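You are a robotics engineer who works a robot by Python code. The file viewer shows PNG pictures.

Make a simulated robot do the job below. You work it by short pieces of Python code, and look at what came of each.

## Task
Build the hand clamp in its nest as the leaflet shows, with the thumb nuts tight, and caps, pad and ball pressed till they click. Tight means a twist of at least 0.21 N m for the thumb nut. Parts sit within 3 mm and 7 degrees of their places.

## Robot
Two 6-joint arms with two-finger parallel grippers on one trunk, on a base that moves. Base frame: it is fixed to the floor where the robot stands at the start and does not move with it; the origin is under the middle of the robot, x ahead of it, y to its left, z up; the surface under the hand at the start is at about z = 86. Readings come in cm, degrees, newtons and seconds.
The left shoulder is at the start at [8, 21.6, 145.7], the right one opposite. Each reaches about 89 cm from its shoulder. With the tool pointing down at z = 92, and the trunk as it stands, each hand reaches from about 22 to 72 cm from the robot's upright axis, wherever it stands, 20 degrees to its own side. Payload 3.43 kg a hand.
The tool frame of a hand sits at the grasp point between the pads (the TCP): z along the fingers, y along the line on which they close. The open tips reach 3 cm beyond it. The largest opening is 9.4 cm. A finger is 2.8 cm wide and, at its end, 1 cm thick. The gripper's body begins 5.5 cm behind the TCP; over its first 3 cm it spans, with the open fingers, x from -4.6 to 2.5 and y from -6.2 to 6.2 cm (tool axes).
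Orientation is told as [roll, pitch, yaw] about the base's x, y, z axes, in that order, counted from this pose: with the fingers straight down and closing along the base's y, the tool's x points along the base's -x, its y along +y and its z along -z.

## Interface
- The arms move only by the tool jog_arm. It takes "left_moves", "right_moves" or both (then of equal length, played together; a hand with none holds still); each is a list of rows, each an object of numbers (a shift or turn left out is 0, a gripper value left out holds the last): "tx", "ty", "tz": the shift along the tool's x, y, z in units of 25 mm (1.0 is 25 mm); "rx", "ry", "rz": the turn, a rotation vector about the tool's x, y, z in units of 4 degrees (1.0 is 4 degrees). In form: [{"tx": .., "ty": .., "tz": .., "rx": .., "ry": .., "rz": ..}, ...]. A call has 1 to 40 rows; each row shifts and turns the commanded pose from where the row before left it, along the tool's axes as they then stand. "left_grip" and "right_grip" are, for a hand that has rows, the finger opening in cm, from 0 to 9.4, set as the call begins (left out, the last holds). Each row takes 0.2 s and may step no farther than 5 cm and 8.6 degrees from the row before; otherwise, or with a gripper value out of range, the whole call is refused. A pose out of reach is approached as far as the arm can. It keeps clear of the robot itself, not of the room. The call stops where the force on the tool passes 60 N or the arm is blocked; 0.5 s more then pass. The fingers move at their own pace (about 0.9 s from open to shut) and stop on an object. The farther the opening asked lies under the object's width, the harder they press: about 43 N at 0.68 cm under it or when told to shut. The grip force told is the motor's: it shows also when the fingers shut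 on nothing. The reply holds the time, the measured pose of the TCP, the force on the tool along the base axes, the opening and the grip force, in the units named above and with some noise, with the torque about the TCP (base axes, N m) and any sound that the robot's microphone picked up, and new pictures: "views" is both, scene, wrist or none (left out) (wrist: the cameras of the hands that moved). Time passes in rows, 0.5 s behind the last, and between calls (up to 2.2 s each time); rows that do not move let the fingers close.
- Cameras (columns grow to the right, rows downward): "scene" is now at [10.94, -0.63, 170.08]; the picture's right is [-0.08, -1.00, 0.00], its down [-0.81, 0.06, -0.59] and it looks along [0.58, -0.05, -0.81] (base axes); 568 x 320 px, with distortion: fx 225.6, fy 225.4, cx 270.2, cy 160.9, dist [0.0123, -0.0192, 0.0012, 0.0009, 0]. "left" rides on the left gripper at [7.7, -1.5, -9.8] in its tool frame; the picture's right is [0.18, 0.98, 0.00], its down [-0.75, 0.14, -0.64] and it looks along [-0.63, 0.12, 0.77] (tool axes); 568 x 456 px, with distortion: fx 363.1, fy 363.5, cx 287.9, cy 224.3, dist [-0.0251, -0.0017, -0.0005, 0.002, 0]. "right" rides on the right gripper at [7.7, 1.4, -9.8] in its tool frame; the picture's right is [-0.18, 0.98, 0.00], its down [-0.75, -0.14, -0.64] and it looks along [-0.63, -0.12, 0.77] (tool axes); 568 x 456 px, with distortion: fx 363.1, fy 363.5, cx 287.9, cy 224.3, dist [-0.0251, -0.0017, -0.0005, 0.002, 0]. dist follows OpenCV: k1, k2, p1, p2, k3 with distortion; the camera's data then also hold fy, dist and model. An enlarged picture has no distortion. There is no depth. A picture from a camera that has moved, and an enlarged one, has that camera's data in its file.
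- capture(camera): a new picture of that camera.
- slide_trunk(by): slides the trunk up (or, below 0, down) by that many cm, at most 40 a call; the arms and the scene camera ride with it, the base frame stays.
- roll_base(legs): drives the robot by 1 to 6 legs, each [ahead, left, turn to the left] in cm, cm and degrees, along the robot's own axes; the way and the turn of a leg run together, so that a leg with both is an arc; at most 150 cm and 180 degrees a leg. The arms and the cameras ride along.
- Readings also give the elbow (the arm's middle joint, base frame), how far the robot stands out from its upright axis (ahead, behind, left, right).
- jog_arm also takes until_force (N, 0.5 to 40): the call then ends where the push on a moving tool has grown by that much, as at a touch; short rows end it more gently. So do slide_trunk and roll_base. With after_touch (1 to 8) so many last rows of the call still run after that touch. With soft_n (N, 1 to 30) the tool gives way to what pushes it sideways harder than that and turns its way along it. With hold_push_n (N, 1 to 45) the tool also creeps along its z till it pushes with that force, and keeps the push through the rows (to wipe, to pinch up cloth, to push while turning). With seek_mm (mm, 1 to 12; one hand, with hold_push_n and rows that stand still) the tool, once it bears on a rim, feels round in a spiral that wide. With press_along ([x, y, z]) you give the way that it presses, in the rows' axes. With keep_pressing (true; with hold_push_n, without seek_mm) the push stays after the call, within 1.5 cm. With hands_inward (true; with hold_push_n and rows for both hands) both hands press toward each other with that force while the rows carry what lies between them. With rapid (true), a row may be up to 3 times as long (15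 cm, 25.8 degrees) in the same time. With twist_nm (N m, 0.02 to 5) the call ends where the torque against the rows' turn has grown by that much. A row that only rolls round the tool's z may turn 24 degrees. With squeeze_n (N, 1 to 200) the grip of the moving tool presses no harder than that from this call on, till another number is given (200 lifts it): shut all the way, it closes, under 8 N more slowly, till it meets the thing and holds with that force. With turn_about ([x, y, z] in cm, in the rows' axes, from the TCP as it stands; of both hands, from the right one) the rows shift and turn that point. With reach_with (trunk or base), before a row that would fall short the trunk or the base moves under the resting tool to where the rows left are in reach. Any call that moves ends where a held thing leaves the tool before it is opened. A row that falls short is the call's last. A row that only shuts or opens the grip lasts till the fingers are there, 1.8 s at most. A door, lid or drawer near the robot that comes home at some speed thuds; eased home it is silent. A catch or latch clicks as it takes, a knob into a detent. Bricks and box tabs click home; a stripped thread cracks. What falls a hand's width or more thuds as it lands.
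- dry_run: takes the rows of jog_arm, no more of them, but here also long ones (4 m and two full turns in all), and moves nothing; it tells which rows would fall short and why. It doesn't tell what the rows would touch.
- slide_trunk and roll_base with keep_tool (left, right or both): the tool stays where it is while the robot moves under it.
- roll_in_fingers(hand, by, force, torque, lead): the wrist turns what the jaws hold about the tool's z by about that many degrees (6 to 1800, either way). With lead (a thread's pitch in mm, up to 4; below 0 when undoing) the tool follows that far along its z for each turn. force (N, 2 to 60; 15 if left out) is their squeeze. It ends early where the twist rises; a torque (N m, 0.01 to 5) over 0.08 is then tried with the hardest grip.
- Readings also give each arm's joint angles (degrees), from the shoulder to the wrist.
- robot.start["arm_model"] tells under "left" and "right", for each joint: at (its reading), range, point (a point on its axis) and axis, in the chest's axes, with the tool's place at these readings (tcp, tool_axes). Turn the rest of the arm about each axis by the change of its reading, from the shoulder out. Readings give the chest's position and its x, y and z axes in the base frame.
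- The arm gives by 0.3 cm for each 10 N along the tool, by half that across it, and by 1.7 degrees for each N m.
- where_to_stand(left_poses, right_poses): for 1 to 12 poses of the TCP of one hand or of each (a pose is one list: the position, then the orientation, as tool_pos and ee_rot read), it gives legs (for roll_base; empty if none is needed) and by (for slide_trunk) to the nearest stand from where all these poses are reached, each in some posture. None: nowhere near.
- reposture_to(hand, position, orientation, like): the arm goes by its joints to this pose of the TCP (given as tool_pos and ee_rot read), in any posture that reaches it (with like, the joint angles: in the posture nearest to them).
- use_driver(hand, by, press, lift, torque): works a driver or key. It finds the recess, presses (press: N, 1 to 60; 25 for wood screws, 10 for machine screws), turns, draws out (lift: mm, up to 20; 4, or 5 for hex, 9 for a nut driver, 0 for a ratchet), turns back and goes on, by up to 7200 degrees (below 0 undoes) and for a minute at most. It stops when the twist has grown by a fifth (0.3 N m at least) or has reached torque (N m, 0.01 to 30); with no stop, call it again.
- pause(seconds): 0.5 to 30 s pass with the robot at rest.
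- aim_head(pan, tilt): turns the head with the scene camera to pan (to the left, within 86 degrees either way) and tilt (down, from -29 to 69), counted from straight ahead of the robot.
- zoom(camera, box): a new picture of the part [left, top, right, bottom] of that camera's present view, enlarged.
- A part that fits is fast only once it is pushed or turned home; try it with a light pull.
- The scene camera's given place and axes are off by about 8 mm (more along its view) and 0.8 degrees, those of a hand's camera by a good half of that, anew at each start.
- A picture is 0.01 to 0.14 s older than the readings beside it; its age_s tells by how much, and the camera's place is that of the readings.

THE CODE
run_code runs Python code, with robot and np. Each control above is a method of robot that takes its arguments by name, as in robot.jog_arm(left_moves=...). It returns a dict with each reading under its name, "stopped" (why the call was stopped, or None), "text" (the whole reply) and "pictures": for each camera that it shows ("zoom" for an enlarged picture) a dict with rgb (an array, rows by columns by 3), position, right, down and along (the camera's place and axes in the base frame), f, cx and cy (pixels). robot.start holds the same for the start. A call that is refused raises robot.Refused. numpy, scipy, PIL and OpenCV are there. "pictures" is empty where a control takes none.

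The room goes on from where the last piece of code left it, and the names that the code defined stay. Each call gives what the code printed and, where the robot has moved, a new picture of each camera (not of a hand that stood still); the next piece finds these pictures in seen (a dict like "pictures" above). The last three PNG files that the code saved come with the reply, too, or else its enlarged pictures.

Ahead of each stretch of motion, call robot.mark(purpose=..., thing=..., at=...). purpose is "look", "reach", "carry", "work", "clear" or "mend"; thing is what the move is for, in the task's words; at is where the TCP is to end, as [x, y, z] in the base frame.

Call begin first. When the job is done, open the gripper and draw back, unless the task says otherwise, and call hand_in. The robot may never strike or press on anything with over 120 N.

Request:
begin()

```text
The code runs in /workdir/runs/start0.
time_s: 0.0
left_tool_pos: [47.29, 18.85, 99.97]
left_ee_rot: [0.0, -0.2, -0.1]
left_contact_force: [-0.1, -0.4, -0.3]
left_torque: [0.01, 0.02, -0.01]
left_width: 9.39
left_gripper_force: 0.2
left_joint angles: [-4.0, 8.6, 0.0, 106.6, 0.0, -115.1, 3.8]
left_elbow: [17.12, 21.01, 110.15]
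right_tool_pos: [51.27, -33.0, 99.96]
right_ee_rot: [0.1, 0.0, 0.0]
right_contact_force: [0.6, 0.2, -0.2]
right_torque: [0.0, 0.0, -0.01]
right_width: 9.39
right_gripper_force: 0.1
right_joint angles: [14.7, 16.6, 0.0, 95.4, 0.0, -112.1, -14.7]
right_elbow: [21.46, -25.0, 111.78]
trunk travel left (down, up): [-78.8, 5.2]
robot x, y, heading: [-0.29, -0.12, 0.0]
stands out: [56.0, 33.2, 30.4, 39.1]
chest position: [0.03, 0.1, 145.57]
chest axes: [[1.0, 0.0, -0.0002], [0.0, 1.0, 0.0], [0.0002, 0.0, 1.0]]
head pan, tilt: [-4.5, 54.1]
at 0 s; pictures: scene, right, left
```

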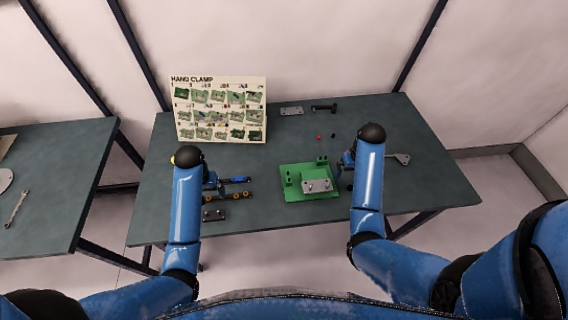

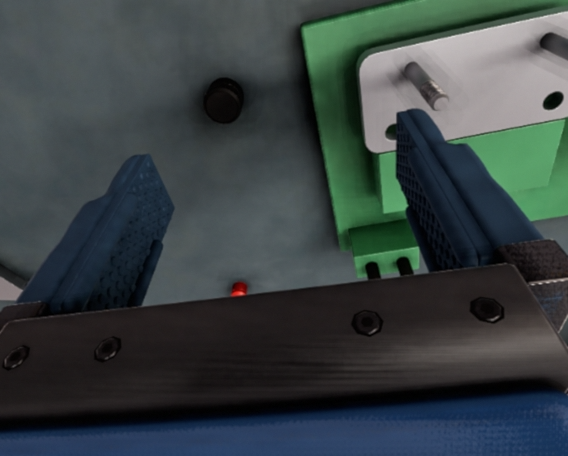

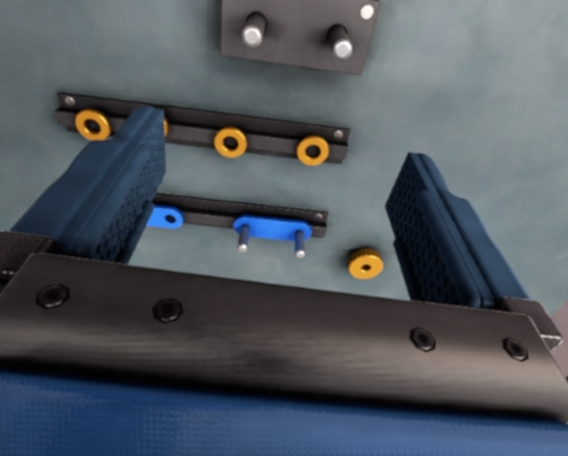

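```python
from PIL import Image
import numpy as np
def save(p,name,scale=1):
    im=Image.fromarray(p['rgb'])
    if scale!=1: im=im.resize((int(im.width*scale),int(im.height*scale)),Image.LANCZOS)
    im.save(name)
r=robot.zoom(camera='scene',box=[165,70,275,150])
print(r['text'])
p=r['pictures']['zoom']; print({k:(v if k!='rgb' else v.shape) for k,v in p.items()})
save(p,'leaf.png',2)
print(robot.start.keys())
print(robot.start['arm_model'])
```

```text
3.98 times; it has an f, cx and cy of its own
{'position': array([ 10.94,  -0.63, 170.08]), 'right': array([-0.0784, -0.9969,  0.    ]), 'down': array([-0.8073,  0.0635, -0.5867]), 'along': array([ 0.5849, -0.046 , -0.8098]), 'f': 898.0, 'cx': 483.8, 'cy': 362.2, 'age_s': 0.114, 'rgb': (319, 568, 3)}
dict_keys(['stopped', 'text', 'time_s', 'left_tool_pos', 'left_ee_rot', 'left_contact_force', 'left_torque', 'left_width', 'left_gripper_force', 'left_joint angles', 'left_elbow', 'right_tool_pos', 'right_ee_rot', 'right_contact_force', 'right_torque', 'right_width', 'right_gripper_force', 'right_joint angles', 'right_elbow', 'trunk travel left (down, up)', 'robot x, y, heading', 'stands out', 'chest position', 'chest axes', 'head pan, tilt', 'pictures', 'arm_model'])
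{'left': {'at': [-3.96, 8.57, 0.0, 106.59, -0.05, -115.09, 3.84], 'range': [[-107.0, 107.0], [-66.0, 124.0], [0.0, 0.0], [2.0, 147.0], [-164.0, 164.0], [-115.0, 115.0], [-172.0, 172.0]], 'point': [[7.97, 21.57, 10.21], [7.97, 21.57, 0.02], [9.59, 21.46, -10.73], [17.01, 20.94, -35.26], [27.76, 20.2, -34.29], [47.25, 18.85, -25.1], [47.27, 18.85, -32.1]], 'axis': [[-0.0002, 0.0, 1.0], [-0.069, -0.9976, 0.0], [0.0, 0.0, 0.0], [-0.069, -0.9976, 0.0], [-0.9029, 0.0625, -0.4254], [-0.0687, -0.9976, -0.0008], [-0.0016, -0.0006, 1.0]], 'slides': [False, False, False, False, False, False, False], 'tcp': [47.29, 18.86, -45.6], 'tool_axes': [[-1.0, 0.0017, -0.0016], [0.0017, 1.0, 0.0007], [0.0016, 0.0006, -1.0]]}, 'right': {'at': [14.71, 16.65, 0.0, 95.42, -0.01, -112.07, -14.71], 'range': [[-107.0, 107.0], [-66.0, 124.0], [0.0, 0.0], [2.0, 147.0], [-164.0, 164.0], [-115.0, 115.0], [-172.0, 172.0]], 'point': [[7.97, -21.56, 10.21], [7.97, -21.56, 0.02], [10.98, -22.35, -10.39], [21.45, -25.1, -33.64], [31.9, -27.84, -33.25], [51.26, -32.93, -25.13], [51.26, -32.93, -32.13]], 'axis': [[0.0002, 0.0, -1.0], [-0.254, -0.9672, 0.0], [0.0, 0.0, 0.0], [-0.254, -0.9672, 0.0], [0.8963, -0.2354, 0.3759], [-0.254, -0.9672, 0.0001], [0.0001, -0.0001, -1.0]], 'slides': [False, False, False, False, False, False, False], 'tcp': [51.26, -32.93, -45.63], 'tool_axes': [[-1.0, 0.0, -0.0001], [0.0, 1.0, -0.0001], [0.0001, -0.0001, -1.0]]}}
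at 0 s; pictures: leaf.png
```

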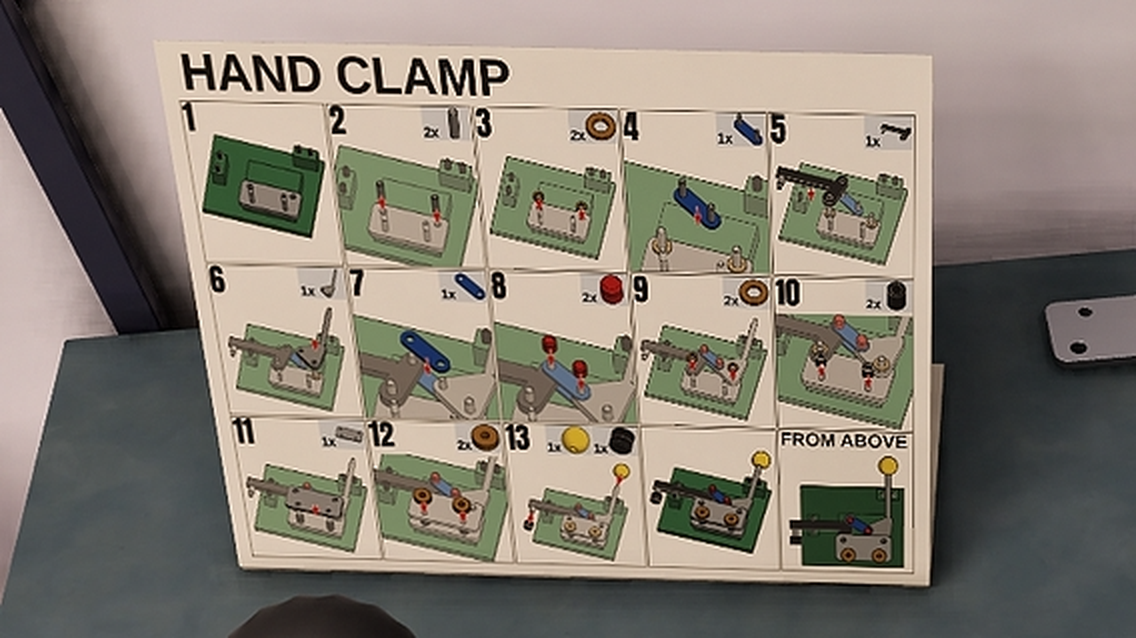

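```python
def Z(cam,box,name,scale=2):
    r=robot.zoom(camera=cam,box=box)
    p=r['pictures']['zoom']; print(r['text'],p['rgb'].shape,p['f'],p['cx'],p['cy'])
    save(p,name,scale); return p
a=Z('scene',[170,84,225,115],'l1.png',2.5)
a=Z('scene',[215,84,270,115],'l2.png',2.5)
a=Z('scene',[170,103,225,134],'l3.png',2.5)
```

```text
10.28 times; it has an f, cx and cy of its own (319, 568, 3) 2318.8 1031.7 791.7
10.31 times; it has an f, cx and cy of its own (319, 568, 3) 2326.7 569.6 793.3
10.28 times; it has an f, cx and cy of its own (319, 568, 3) 2318.8 1031.2 596.2
at 0 s; pictures: l1.png, l2.png, l3.png
```

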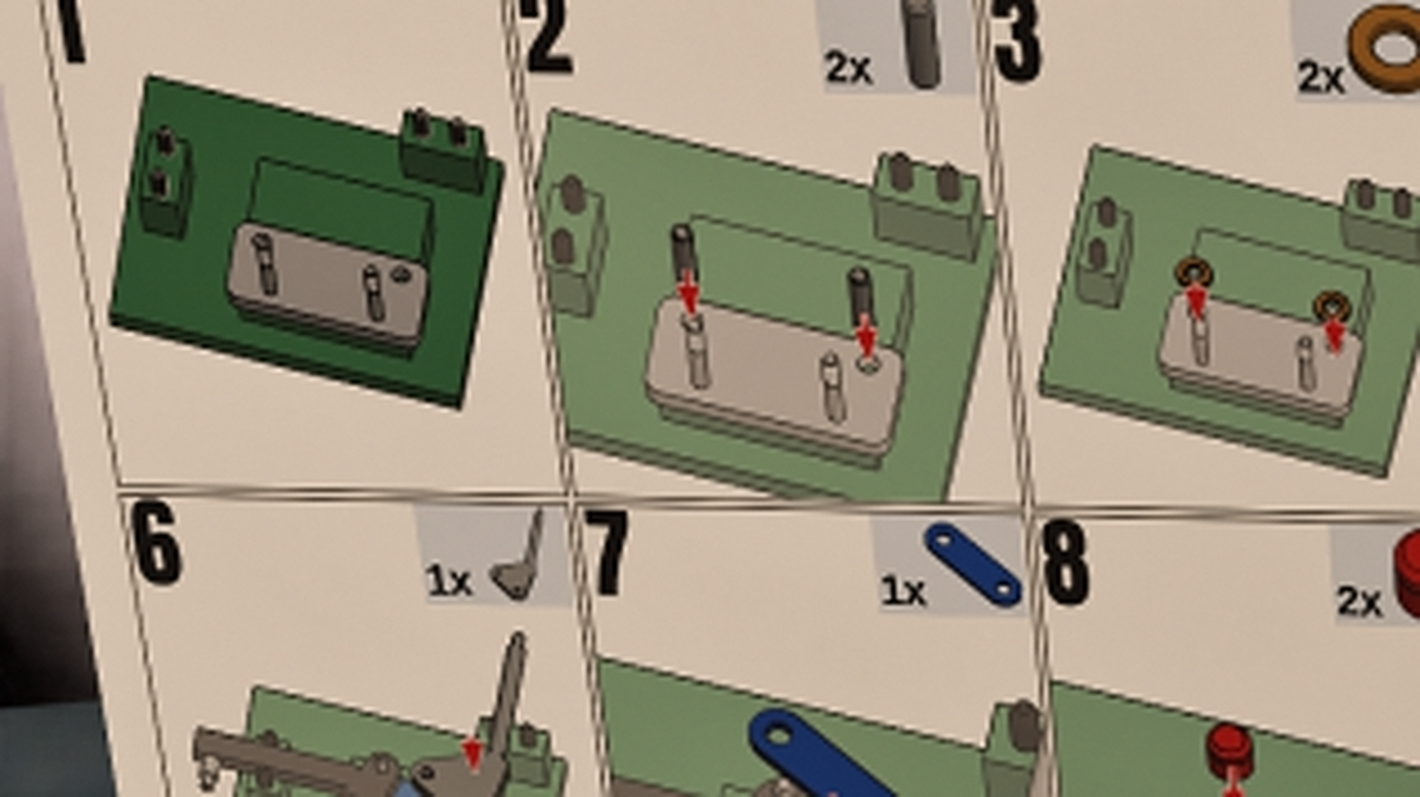

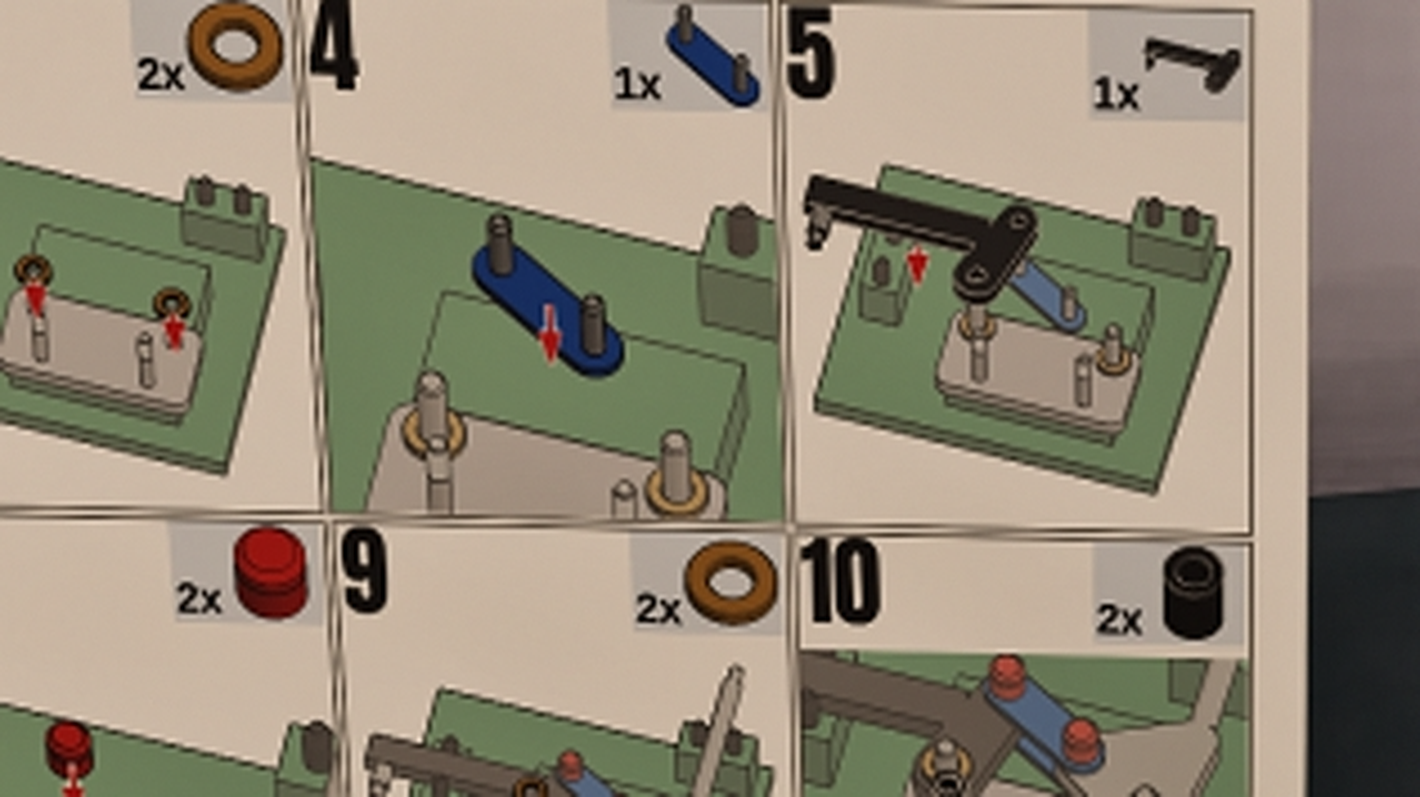

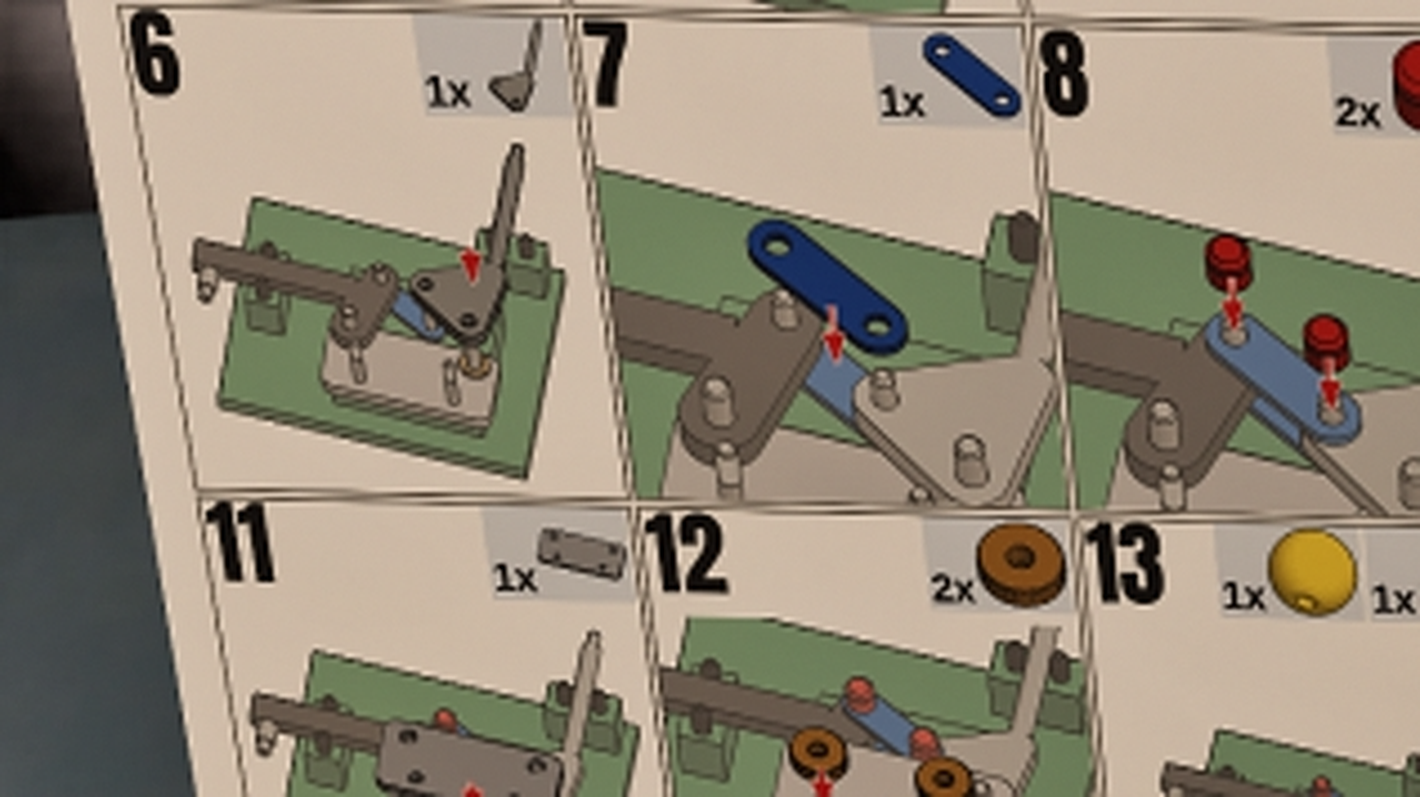

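```python
a=Z('scene',[215,103,270,134],'l1.png',2.5)
a=Z('scene',[172,117,227,148],'l2.png',2.5)
a=Z('scene',[215,117,270,148],'l3.png',2.5)
```

```text
10.28 times; it has an f, cx and cy of its own (319, 568, 3) 2318.8 568.6 596.2
10.28 times; it has an f, cx and cy of its own (319, 568, 3) 2318.8 1010.2 452.2
10.28 times; it has an f, cx and cy of its own (319, 568, 3) 2318.8 568.6 452.2
at 0 s; pictures: l1.png, l2.png, l3.png
```

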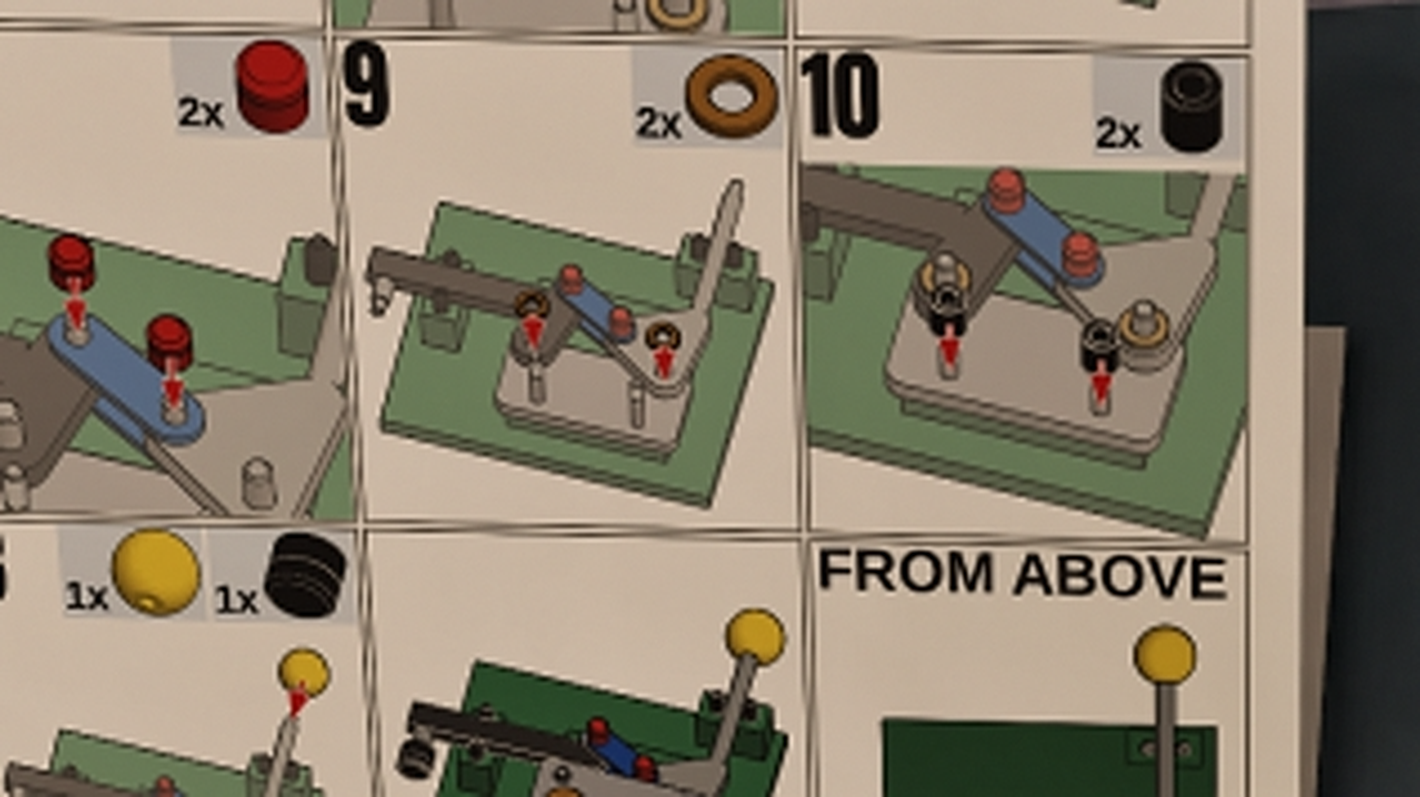

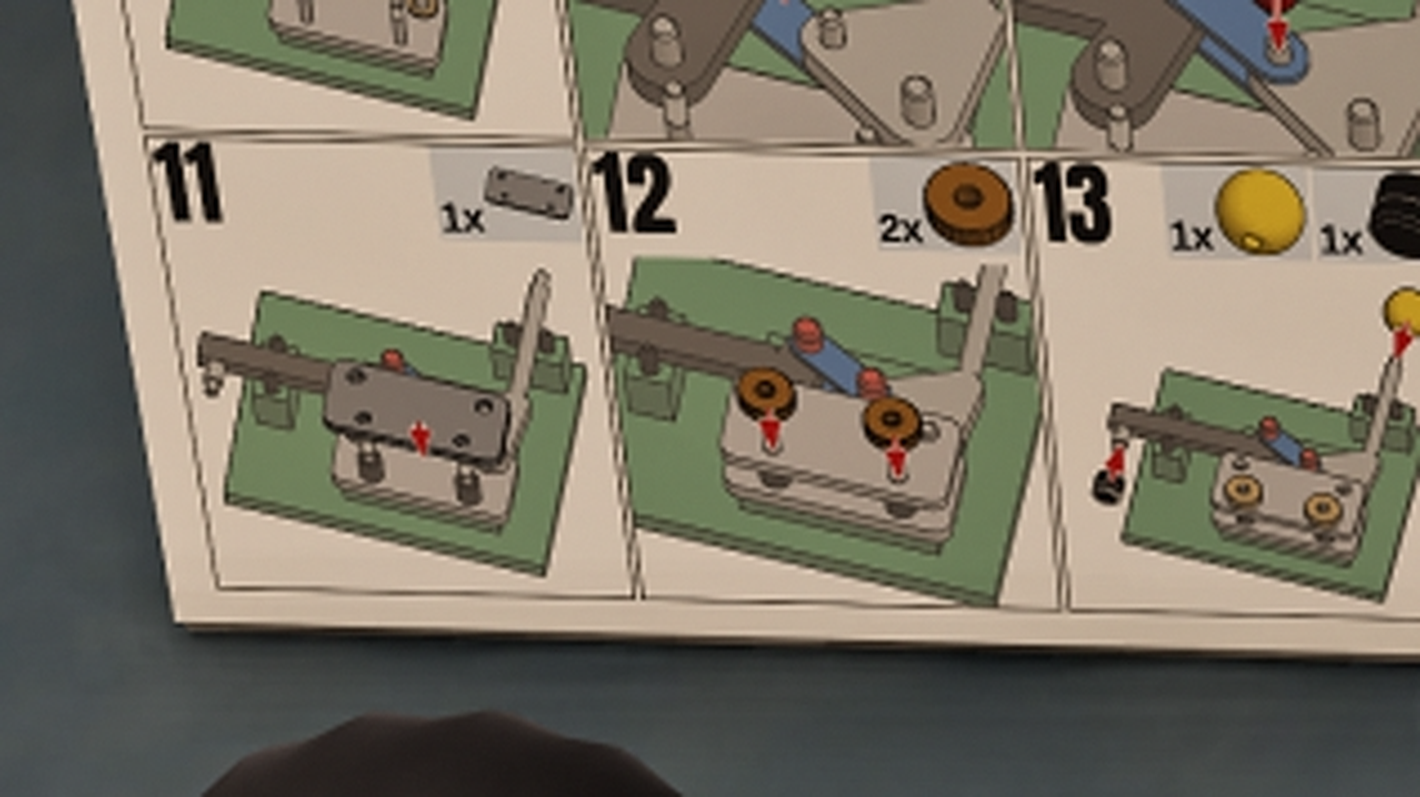

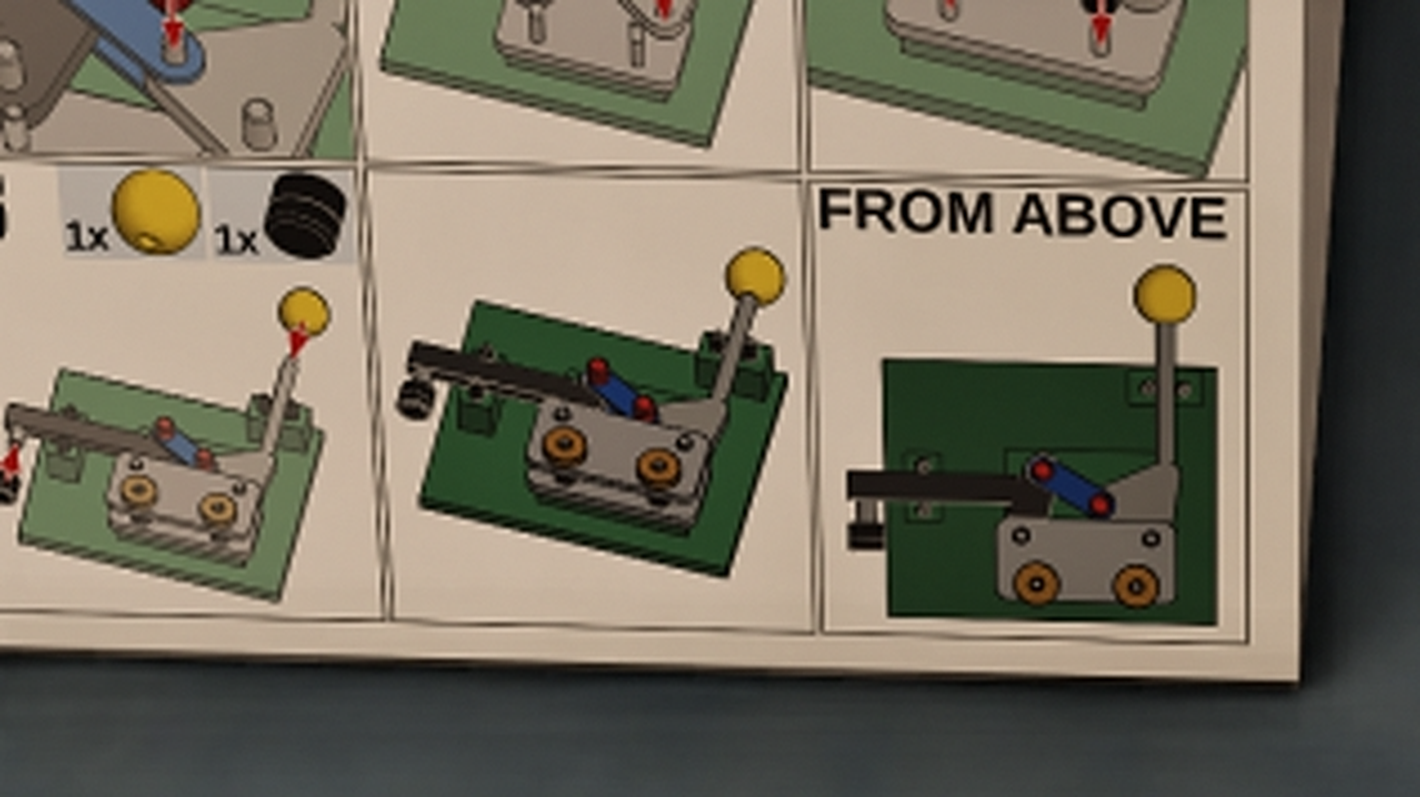

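```python
a=Z('scene',[265,145,360,210],'l1.png',2.5)
a=Z('scene',[165,145,275,230],'l2.png',2.5)
a=Z('scene',[270,90,430,180],'l3.png',2.5)
```

```text
4.92 times; it has an f, cx and cy of its own (319, 568, 3) 1109.0 76.6 78.0
3.75 times; it has an f, cx and cy of its own (319, 568, 3) 847.1 472.3 60.0
3.54 times; it has an f, cx and cy of its own (319, 568, 3) 798.0 2.1 251.4
at 0 s; pictures: l1.png, l2.png, l3.png
```

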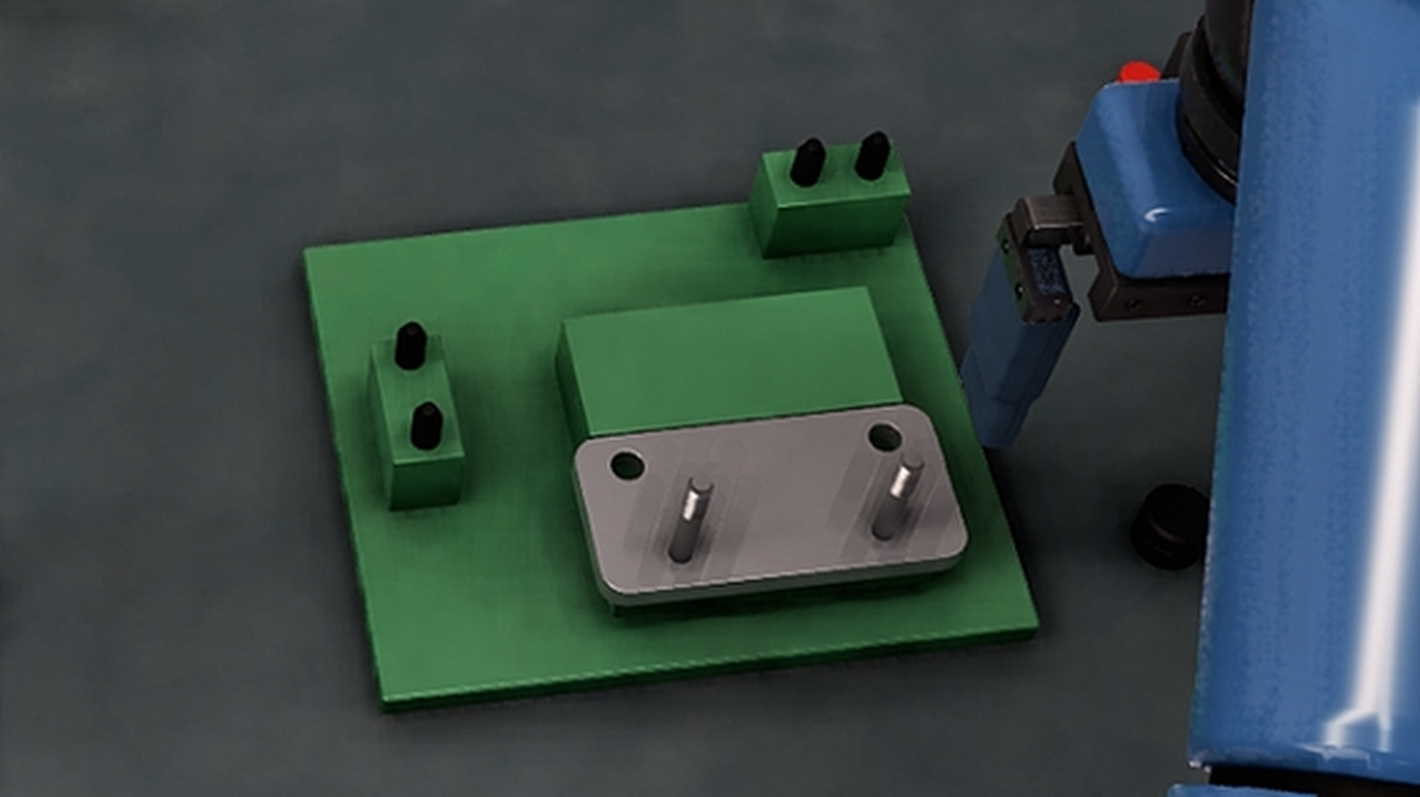

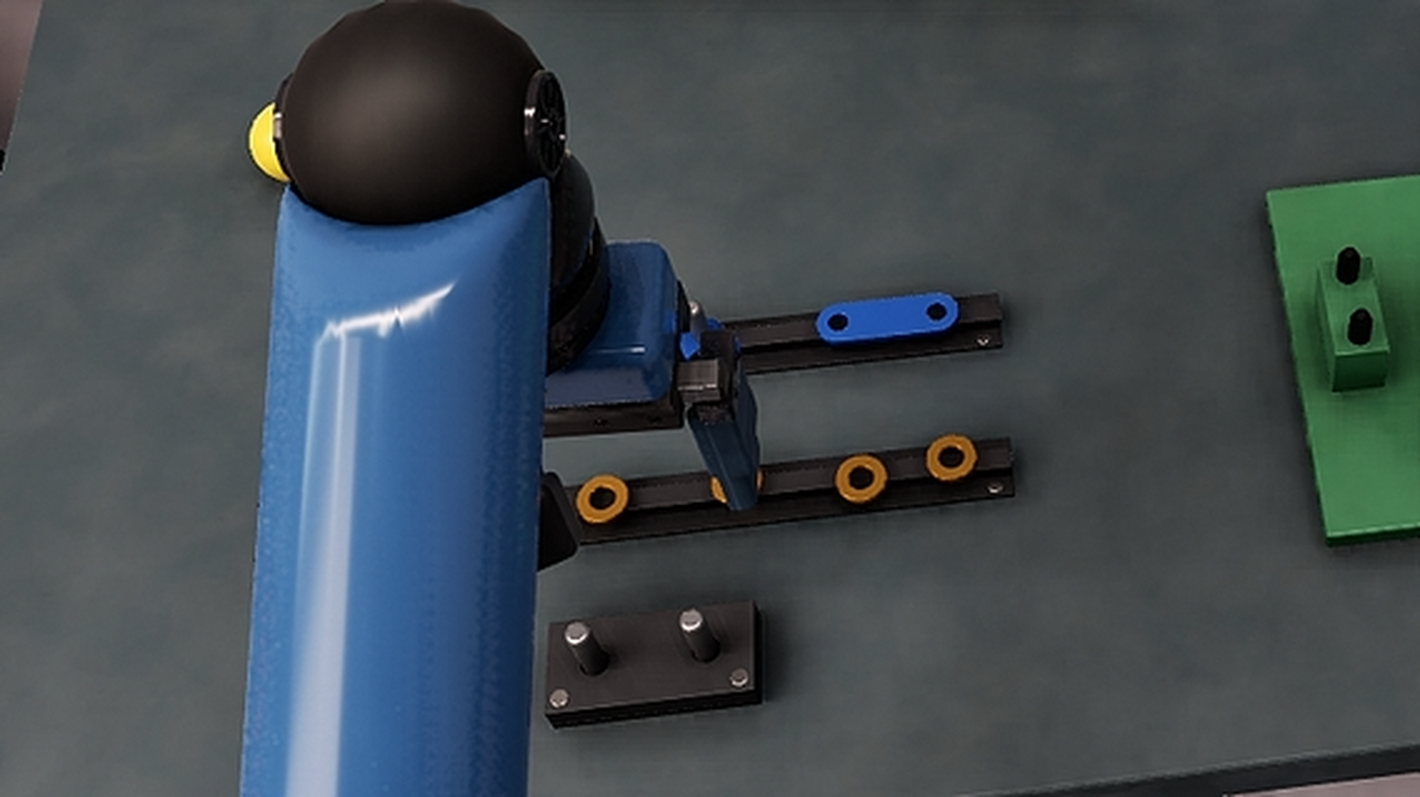

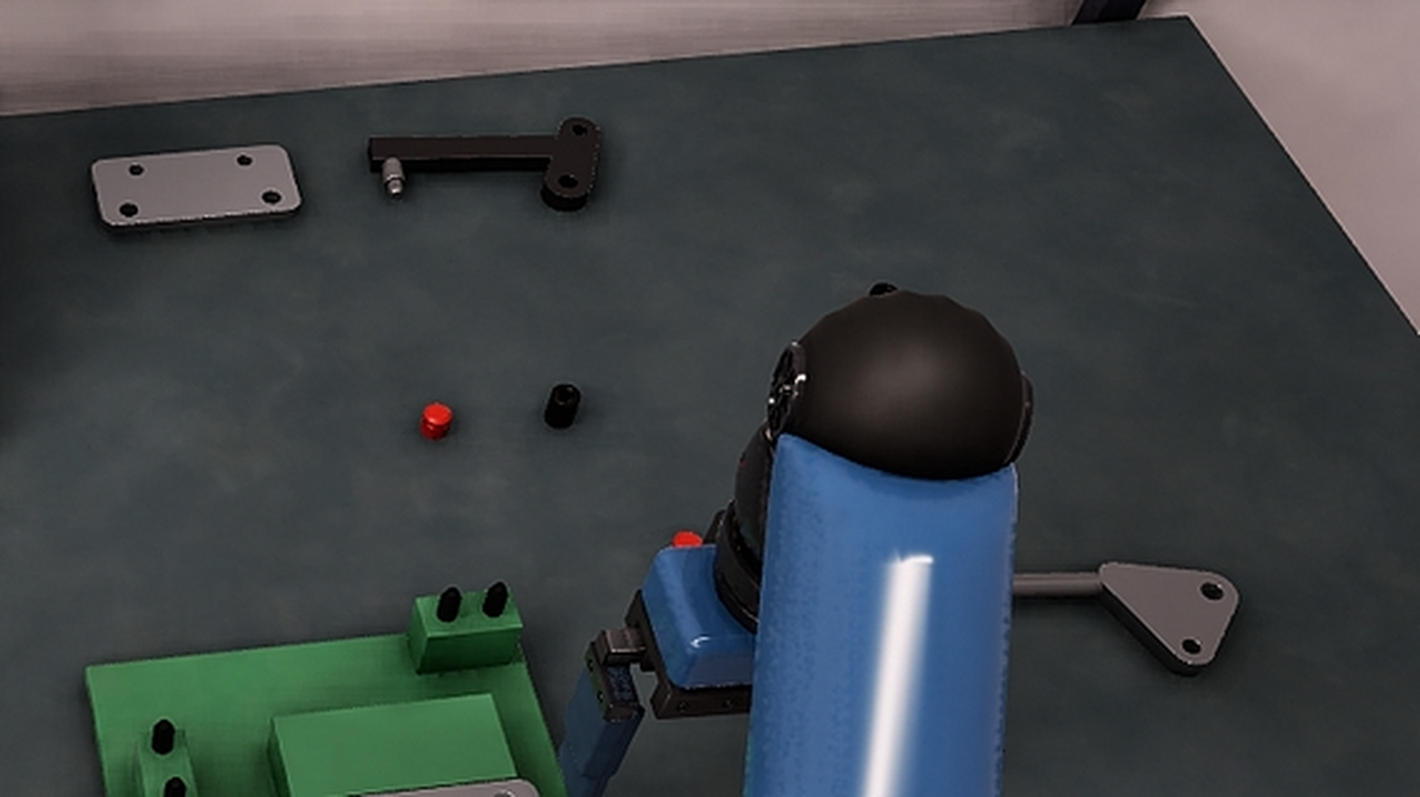

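```python
import cv2
from scipy.spatial.transform import Rotation as Rot
R0=np.diag([-1.,1,-1])
def RM(rpy): return Rot.from_euler('xyz',rpy,degrees=True).as_matrix()@R0
def RPY(R): return Rot.from_matrix(R@R0.T).as_euler('xyz',degrees=True)
for c in ['scene','left','right']:
    p=robot.start['pictures'][c]; print(c,{k:(v if k!='rgb' else v.shape) for k,v in p.items()})
def ray(p,u,v):
    if 'dist' in p and p['dist'] is not None:
        K=np.array([[p['f'],0,p['cx']],[0,p.get('fy',p['f']),p['cy']],[0,0,1]])
        x,y=cv2.undistortPoints(np.array([[[u,v]]],float),K,np.array(p['dist'],float))[0,0]
    else:
        x=(u-p['cx'])/p['f']; y=(v-p['cy'])/p['f']
    d=np.array(p['along'])+x*np.array(p['right'])+y*np.array(p['down'])
    return np.array(p['position'],float),d/np.linalg.norm(d)
def onz(p,u,v,z):
    o,d=ray(p,u,v); return o+d*(z-o[2])/d[2]
def proj(p,P):
    P=np.array(P,float); q=P-np.array(p['position'])
    c=np.array([q@p['right'],q@p['down'],q@p['along']]).T
    if 'dist' in p and p['dist'] is not None:
        K=np.array([[p['f'],0,p['cx']],[0,p.get('fy',p['f']),p['cy']],[0,0,1]])
        return cv2.projectPoints(c.reshape(-1,3),np.zeros(3),np.zeros(3),K,np.array(p['dist'],float))[0].reshape(P.shape[:-1]+(2,))
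    return np.stack([p['cx']+p['f']*c[...,0]/c[...,2],p['cy']+p['f']*c[...,1]/c[...,2]],-1)
def tri(*obs):
    A=np.zeros((3,3));b=np.zeros(3);rs=[]
    for p,u,v in obs:
        o,d=ray(p,u,v);M=np.eye(3)-np.outer(d,d);A+=M;b+=M@o;rs.append((o,d))
    X=np.linalg.solve(A,b)
    return X,[round(float(np.linalg.norm(np.cross(X-o,d))),3) for o,d in rs]
L0=robot.capture(camera='left')['pictures']['left']; Rr0=robot.capture(camera='right')['pictures']['right']; S0=robot.capture(camera='scene')['pictures']['scene']
save(L0,'a.png',2.5); save(Rr0,'b.png',2.5); save(S0,'c.png',2.5)
np.set_printoptions(precision=3,suppress=True)
```

```text
scene {'position': array([ 10.94,  -0.63, 170.08]), 'right': array([-0.0784, -0.9969,  0.    ]), 'down': array([-0.8073,  0.0635, -0.5867]), 'along': array([ 0.5849, -0.046 , -0.8098]), 'f': 225.6, 'cx': 270.2, 'cy': 160.9, 'fy': 225.4, 'dist': array([ 0.0123, -0.0192,  0.0012,  0.0009,  0.    ]), 'model': 'radial', 'age_s': 0.114, 'rgb': (320, 568, 3)}
left {'position': array([ 39.55,  17.45, 109.84]), 'right': array([-1.822e-01,  9.832e-01,  8.000e-04]), 'down': array([0.7534, 0.139 , 0.6427]), 'along': array([ 0.6318,  0.1177, -0.7661]), 'f': 363.1, 'cx': 287.9, 'cy': 224.3, 'fy': 363.5, 'dist': array([-0.0251, -0.0017, -0.0005,  0.002 ,  0.    ]), 'model': 'radial', 'age_s': 0.104, 'rgb': (456, 568, 3)}
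right {'position': array([ 43.36, -31.57, 109.83]), 'right': array([ 1.840e-01,  9.829e-01, -8.000e-04]), 'down': array([ 0.7535, -0.1405,  0.6423]), 'along': array([ 0.6312, -0.1188, -0.7665]), 'f': 363.1, 'cx': 287.9, 'cy': 224.3, 'fy': 363.5, 'dist': array([-0.0251, -0.0017, -0.0005,  0.002 ,  0.    ]), 'model': 'radial', 'age_s': 0.119, 'rgb': (456, 568, 3)}
at 0 s; pictures: a.png, b.png, c.png
```

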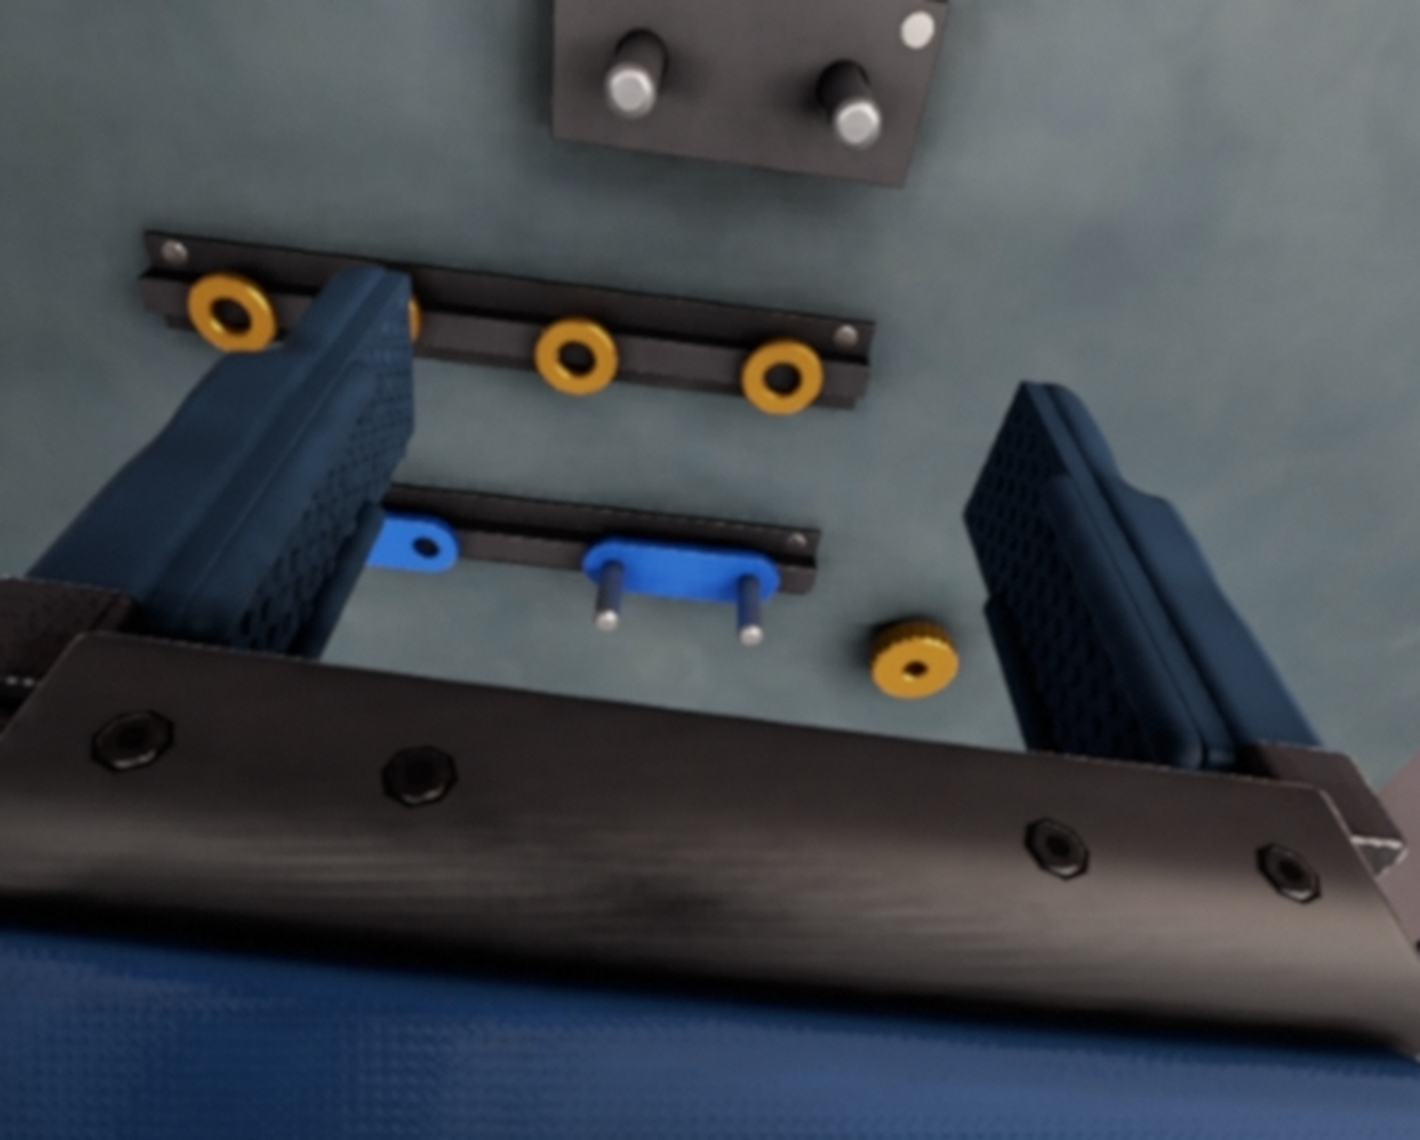

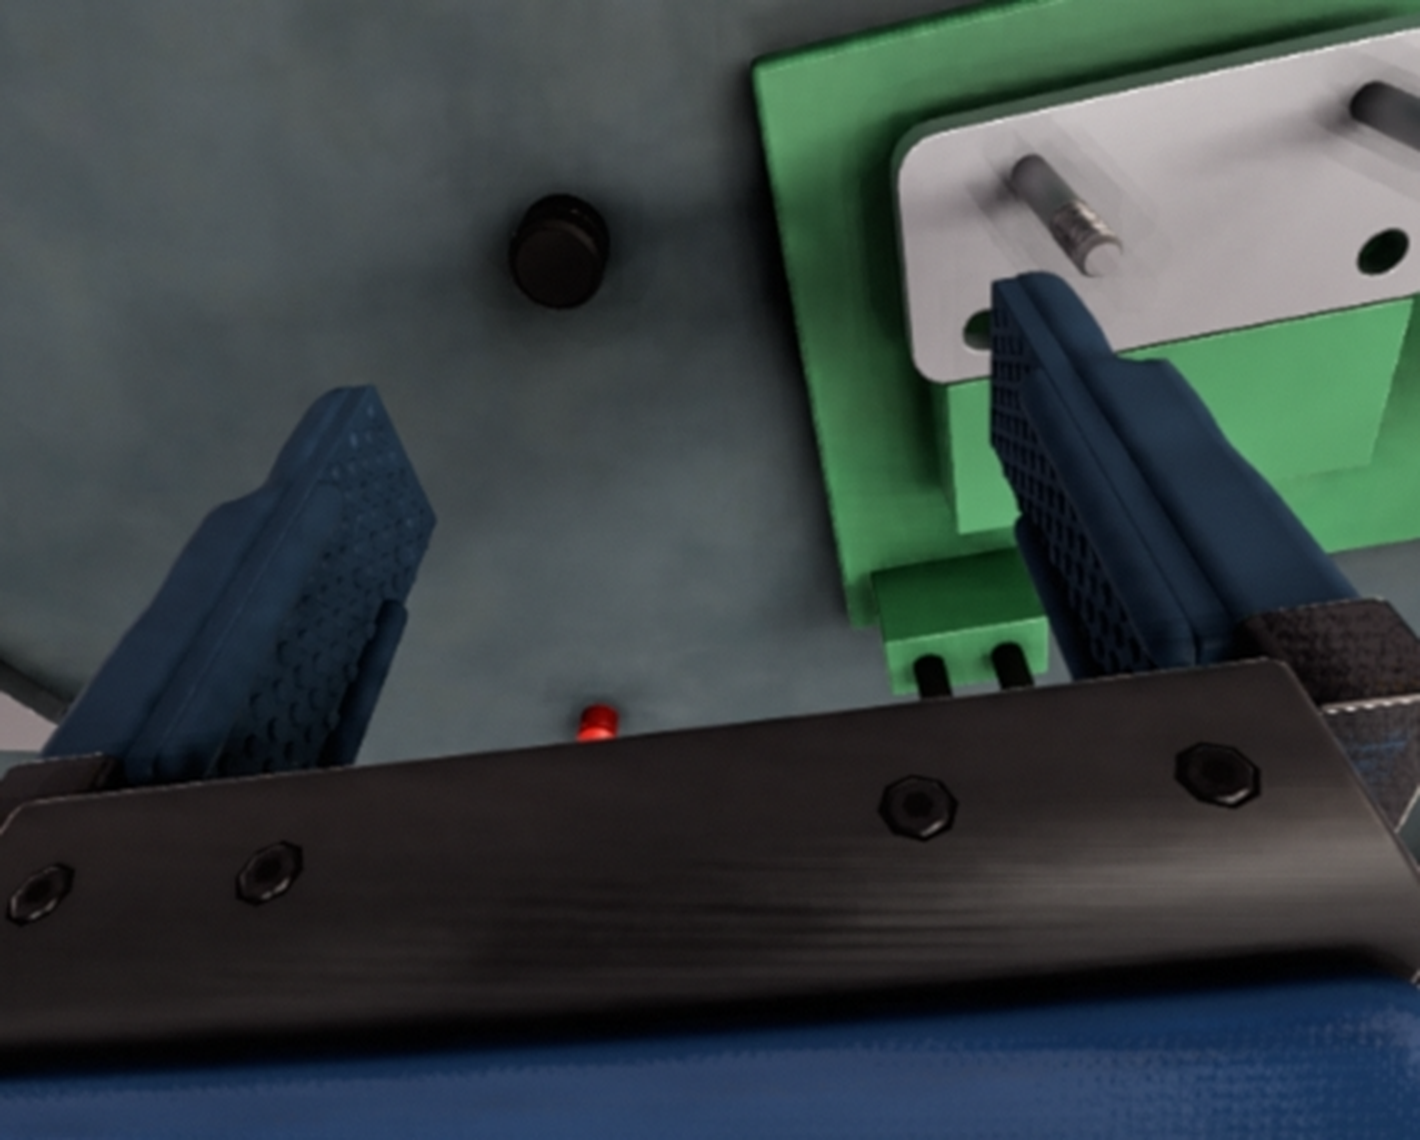

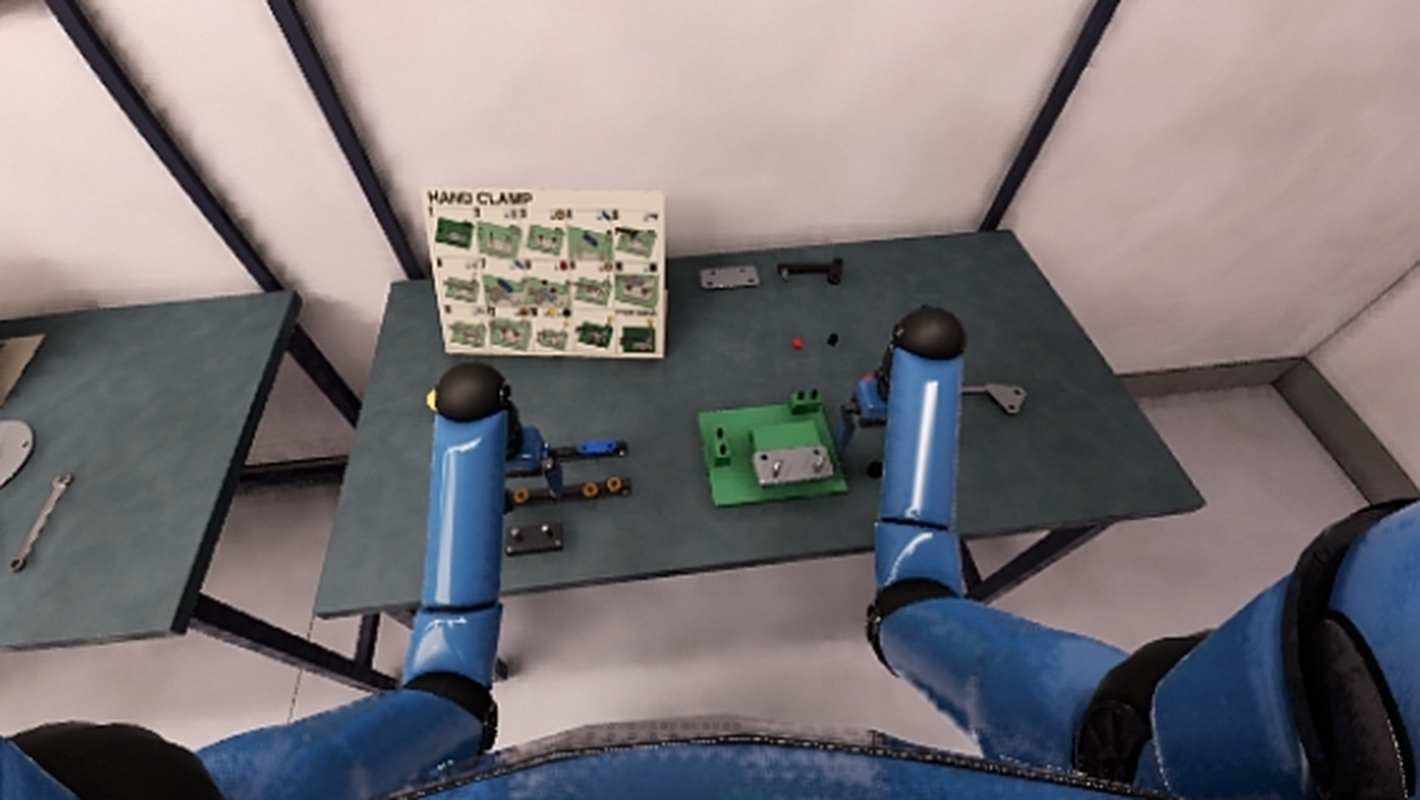

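```python
import time, pickle
def mosaic(cam,box=None,s=3):
    """undistorted mosaic at s x the camera's resolution, from zoom tiles"""
    base=robot.capture(camera=cam)['pictures'][cam]
    H,W=base['rgb'].shape[:2]
    if box is None: box=[0,0,W,H]
    tw,th=W/s,H/s
    bw,bh=box[2]-box[0],box[3]-box[1]
    nx=max(1,int(np.ceil((bw-tw)/(tw*0.9)-1e-6))+1); ny=max(1,int(np.ceil((bh-th)/(th*0.9)-1e-6))+1)
    xs=np.linspace(box[0],box[2]-tw,nx) if nx>1 else [np.clip((box[0]+box[2]-tw)/2,0,W-tw)]
    ys=np.linspace(box[1],box[3]-th,ny) if ny>1 else [np.clip((box[1]+box[3]-th)/2,0,H-th)]
    f=base['f']*s; cx=(base['cx']-box[0])*s; cy=(base['cy']-box[1])*s
    ow,oh=int(bw*s),int(bh*s)
    acc=np.zeros((oh,ow,3),np.float32); wt=np.zeros((oh,ow),np.float32)
    for y in ys:
        for x in xs:
            z=robot.zoom(camera=cam,box=[float(x),float(y),float(x+tw),float(y+th)])['pictures']['zoom']
            k=f/z['f']; M=np.array([[k,0,cx-k*z['cx']],[0,k,cy-k*z['cy']]])
            h,w=z['rgb'].shape[:2]
            wy=np.minimum(np.arange(h),np.arange(h)[::-1]);wx=np.minimum(np.arange(w),np.arange(w)[::-1])
            ww=np.clip(np.minimum(wy[:,None],wx[None,:])-1,0,20).astype(np.float32)+1e-4
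            a=cv2.warpAffine(z['rgb'].astype(np.float32),M,(ow,oh),flags=cv2.INTER_CUBIC,borderMode=cv2.BORDER_REPLICATE); b=cv2.warpAffine(ww,M,(ow,oh))
            acc+=a*b[...,None]; wt+=b
    out=dict(rgb=np.clip(acc/np.maximum(wt,1e-6)[...,None],0,255).astype(np.uint8),f=f,cx=cx,cy=cy,cam=cam)
    for k in ['position','right','down','along']: out[k]=np.array(z[k],float)
    return out
t=time.time()
SM0=mosaic('scene',[120,80,490,250],6); print(time.time()-t,SM0['rgb'].shape)
t=time.time()
LM0=mosaic('left',[0,0,568,320],3); RM0=mosaic('right',[0,0,568,320],3); print(time.time()-t)
save(SM0,'a.png'); save(LM0,'b.png'); save(RM0,'c.png')
```

```text
19.959946393966675 (1020, 2220, 3)
18.1367826461792
at 0 s; pictures: b.png, c.png
```

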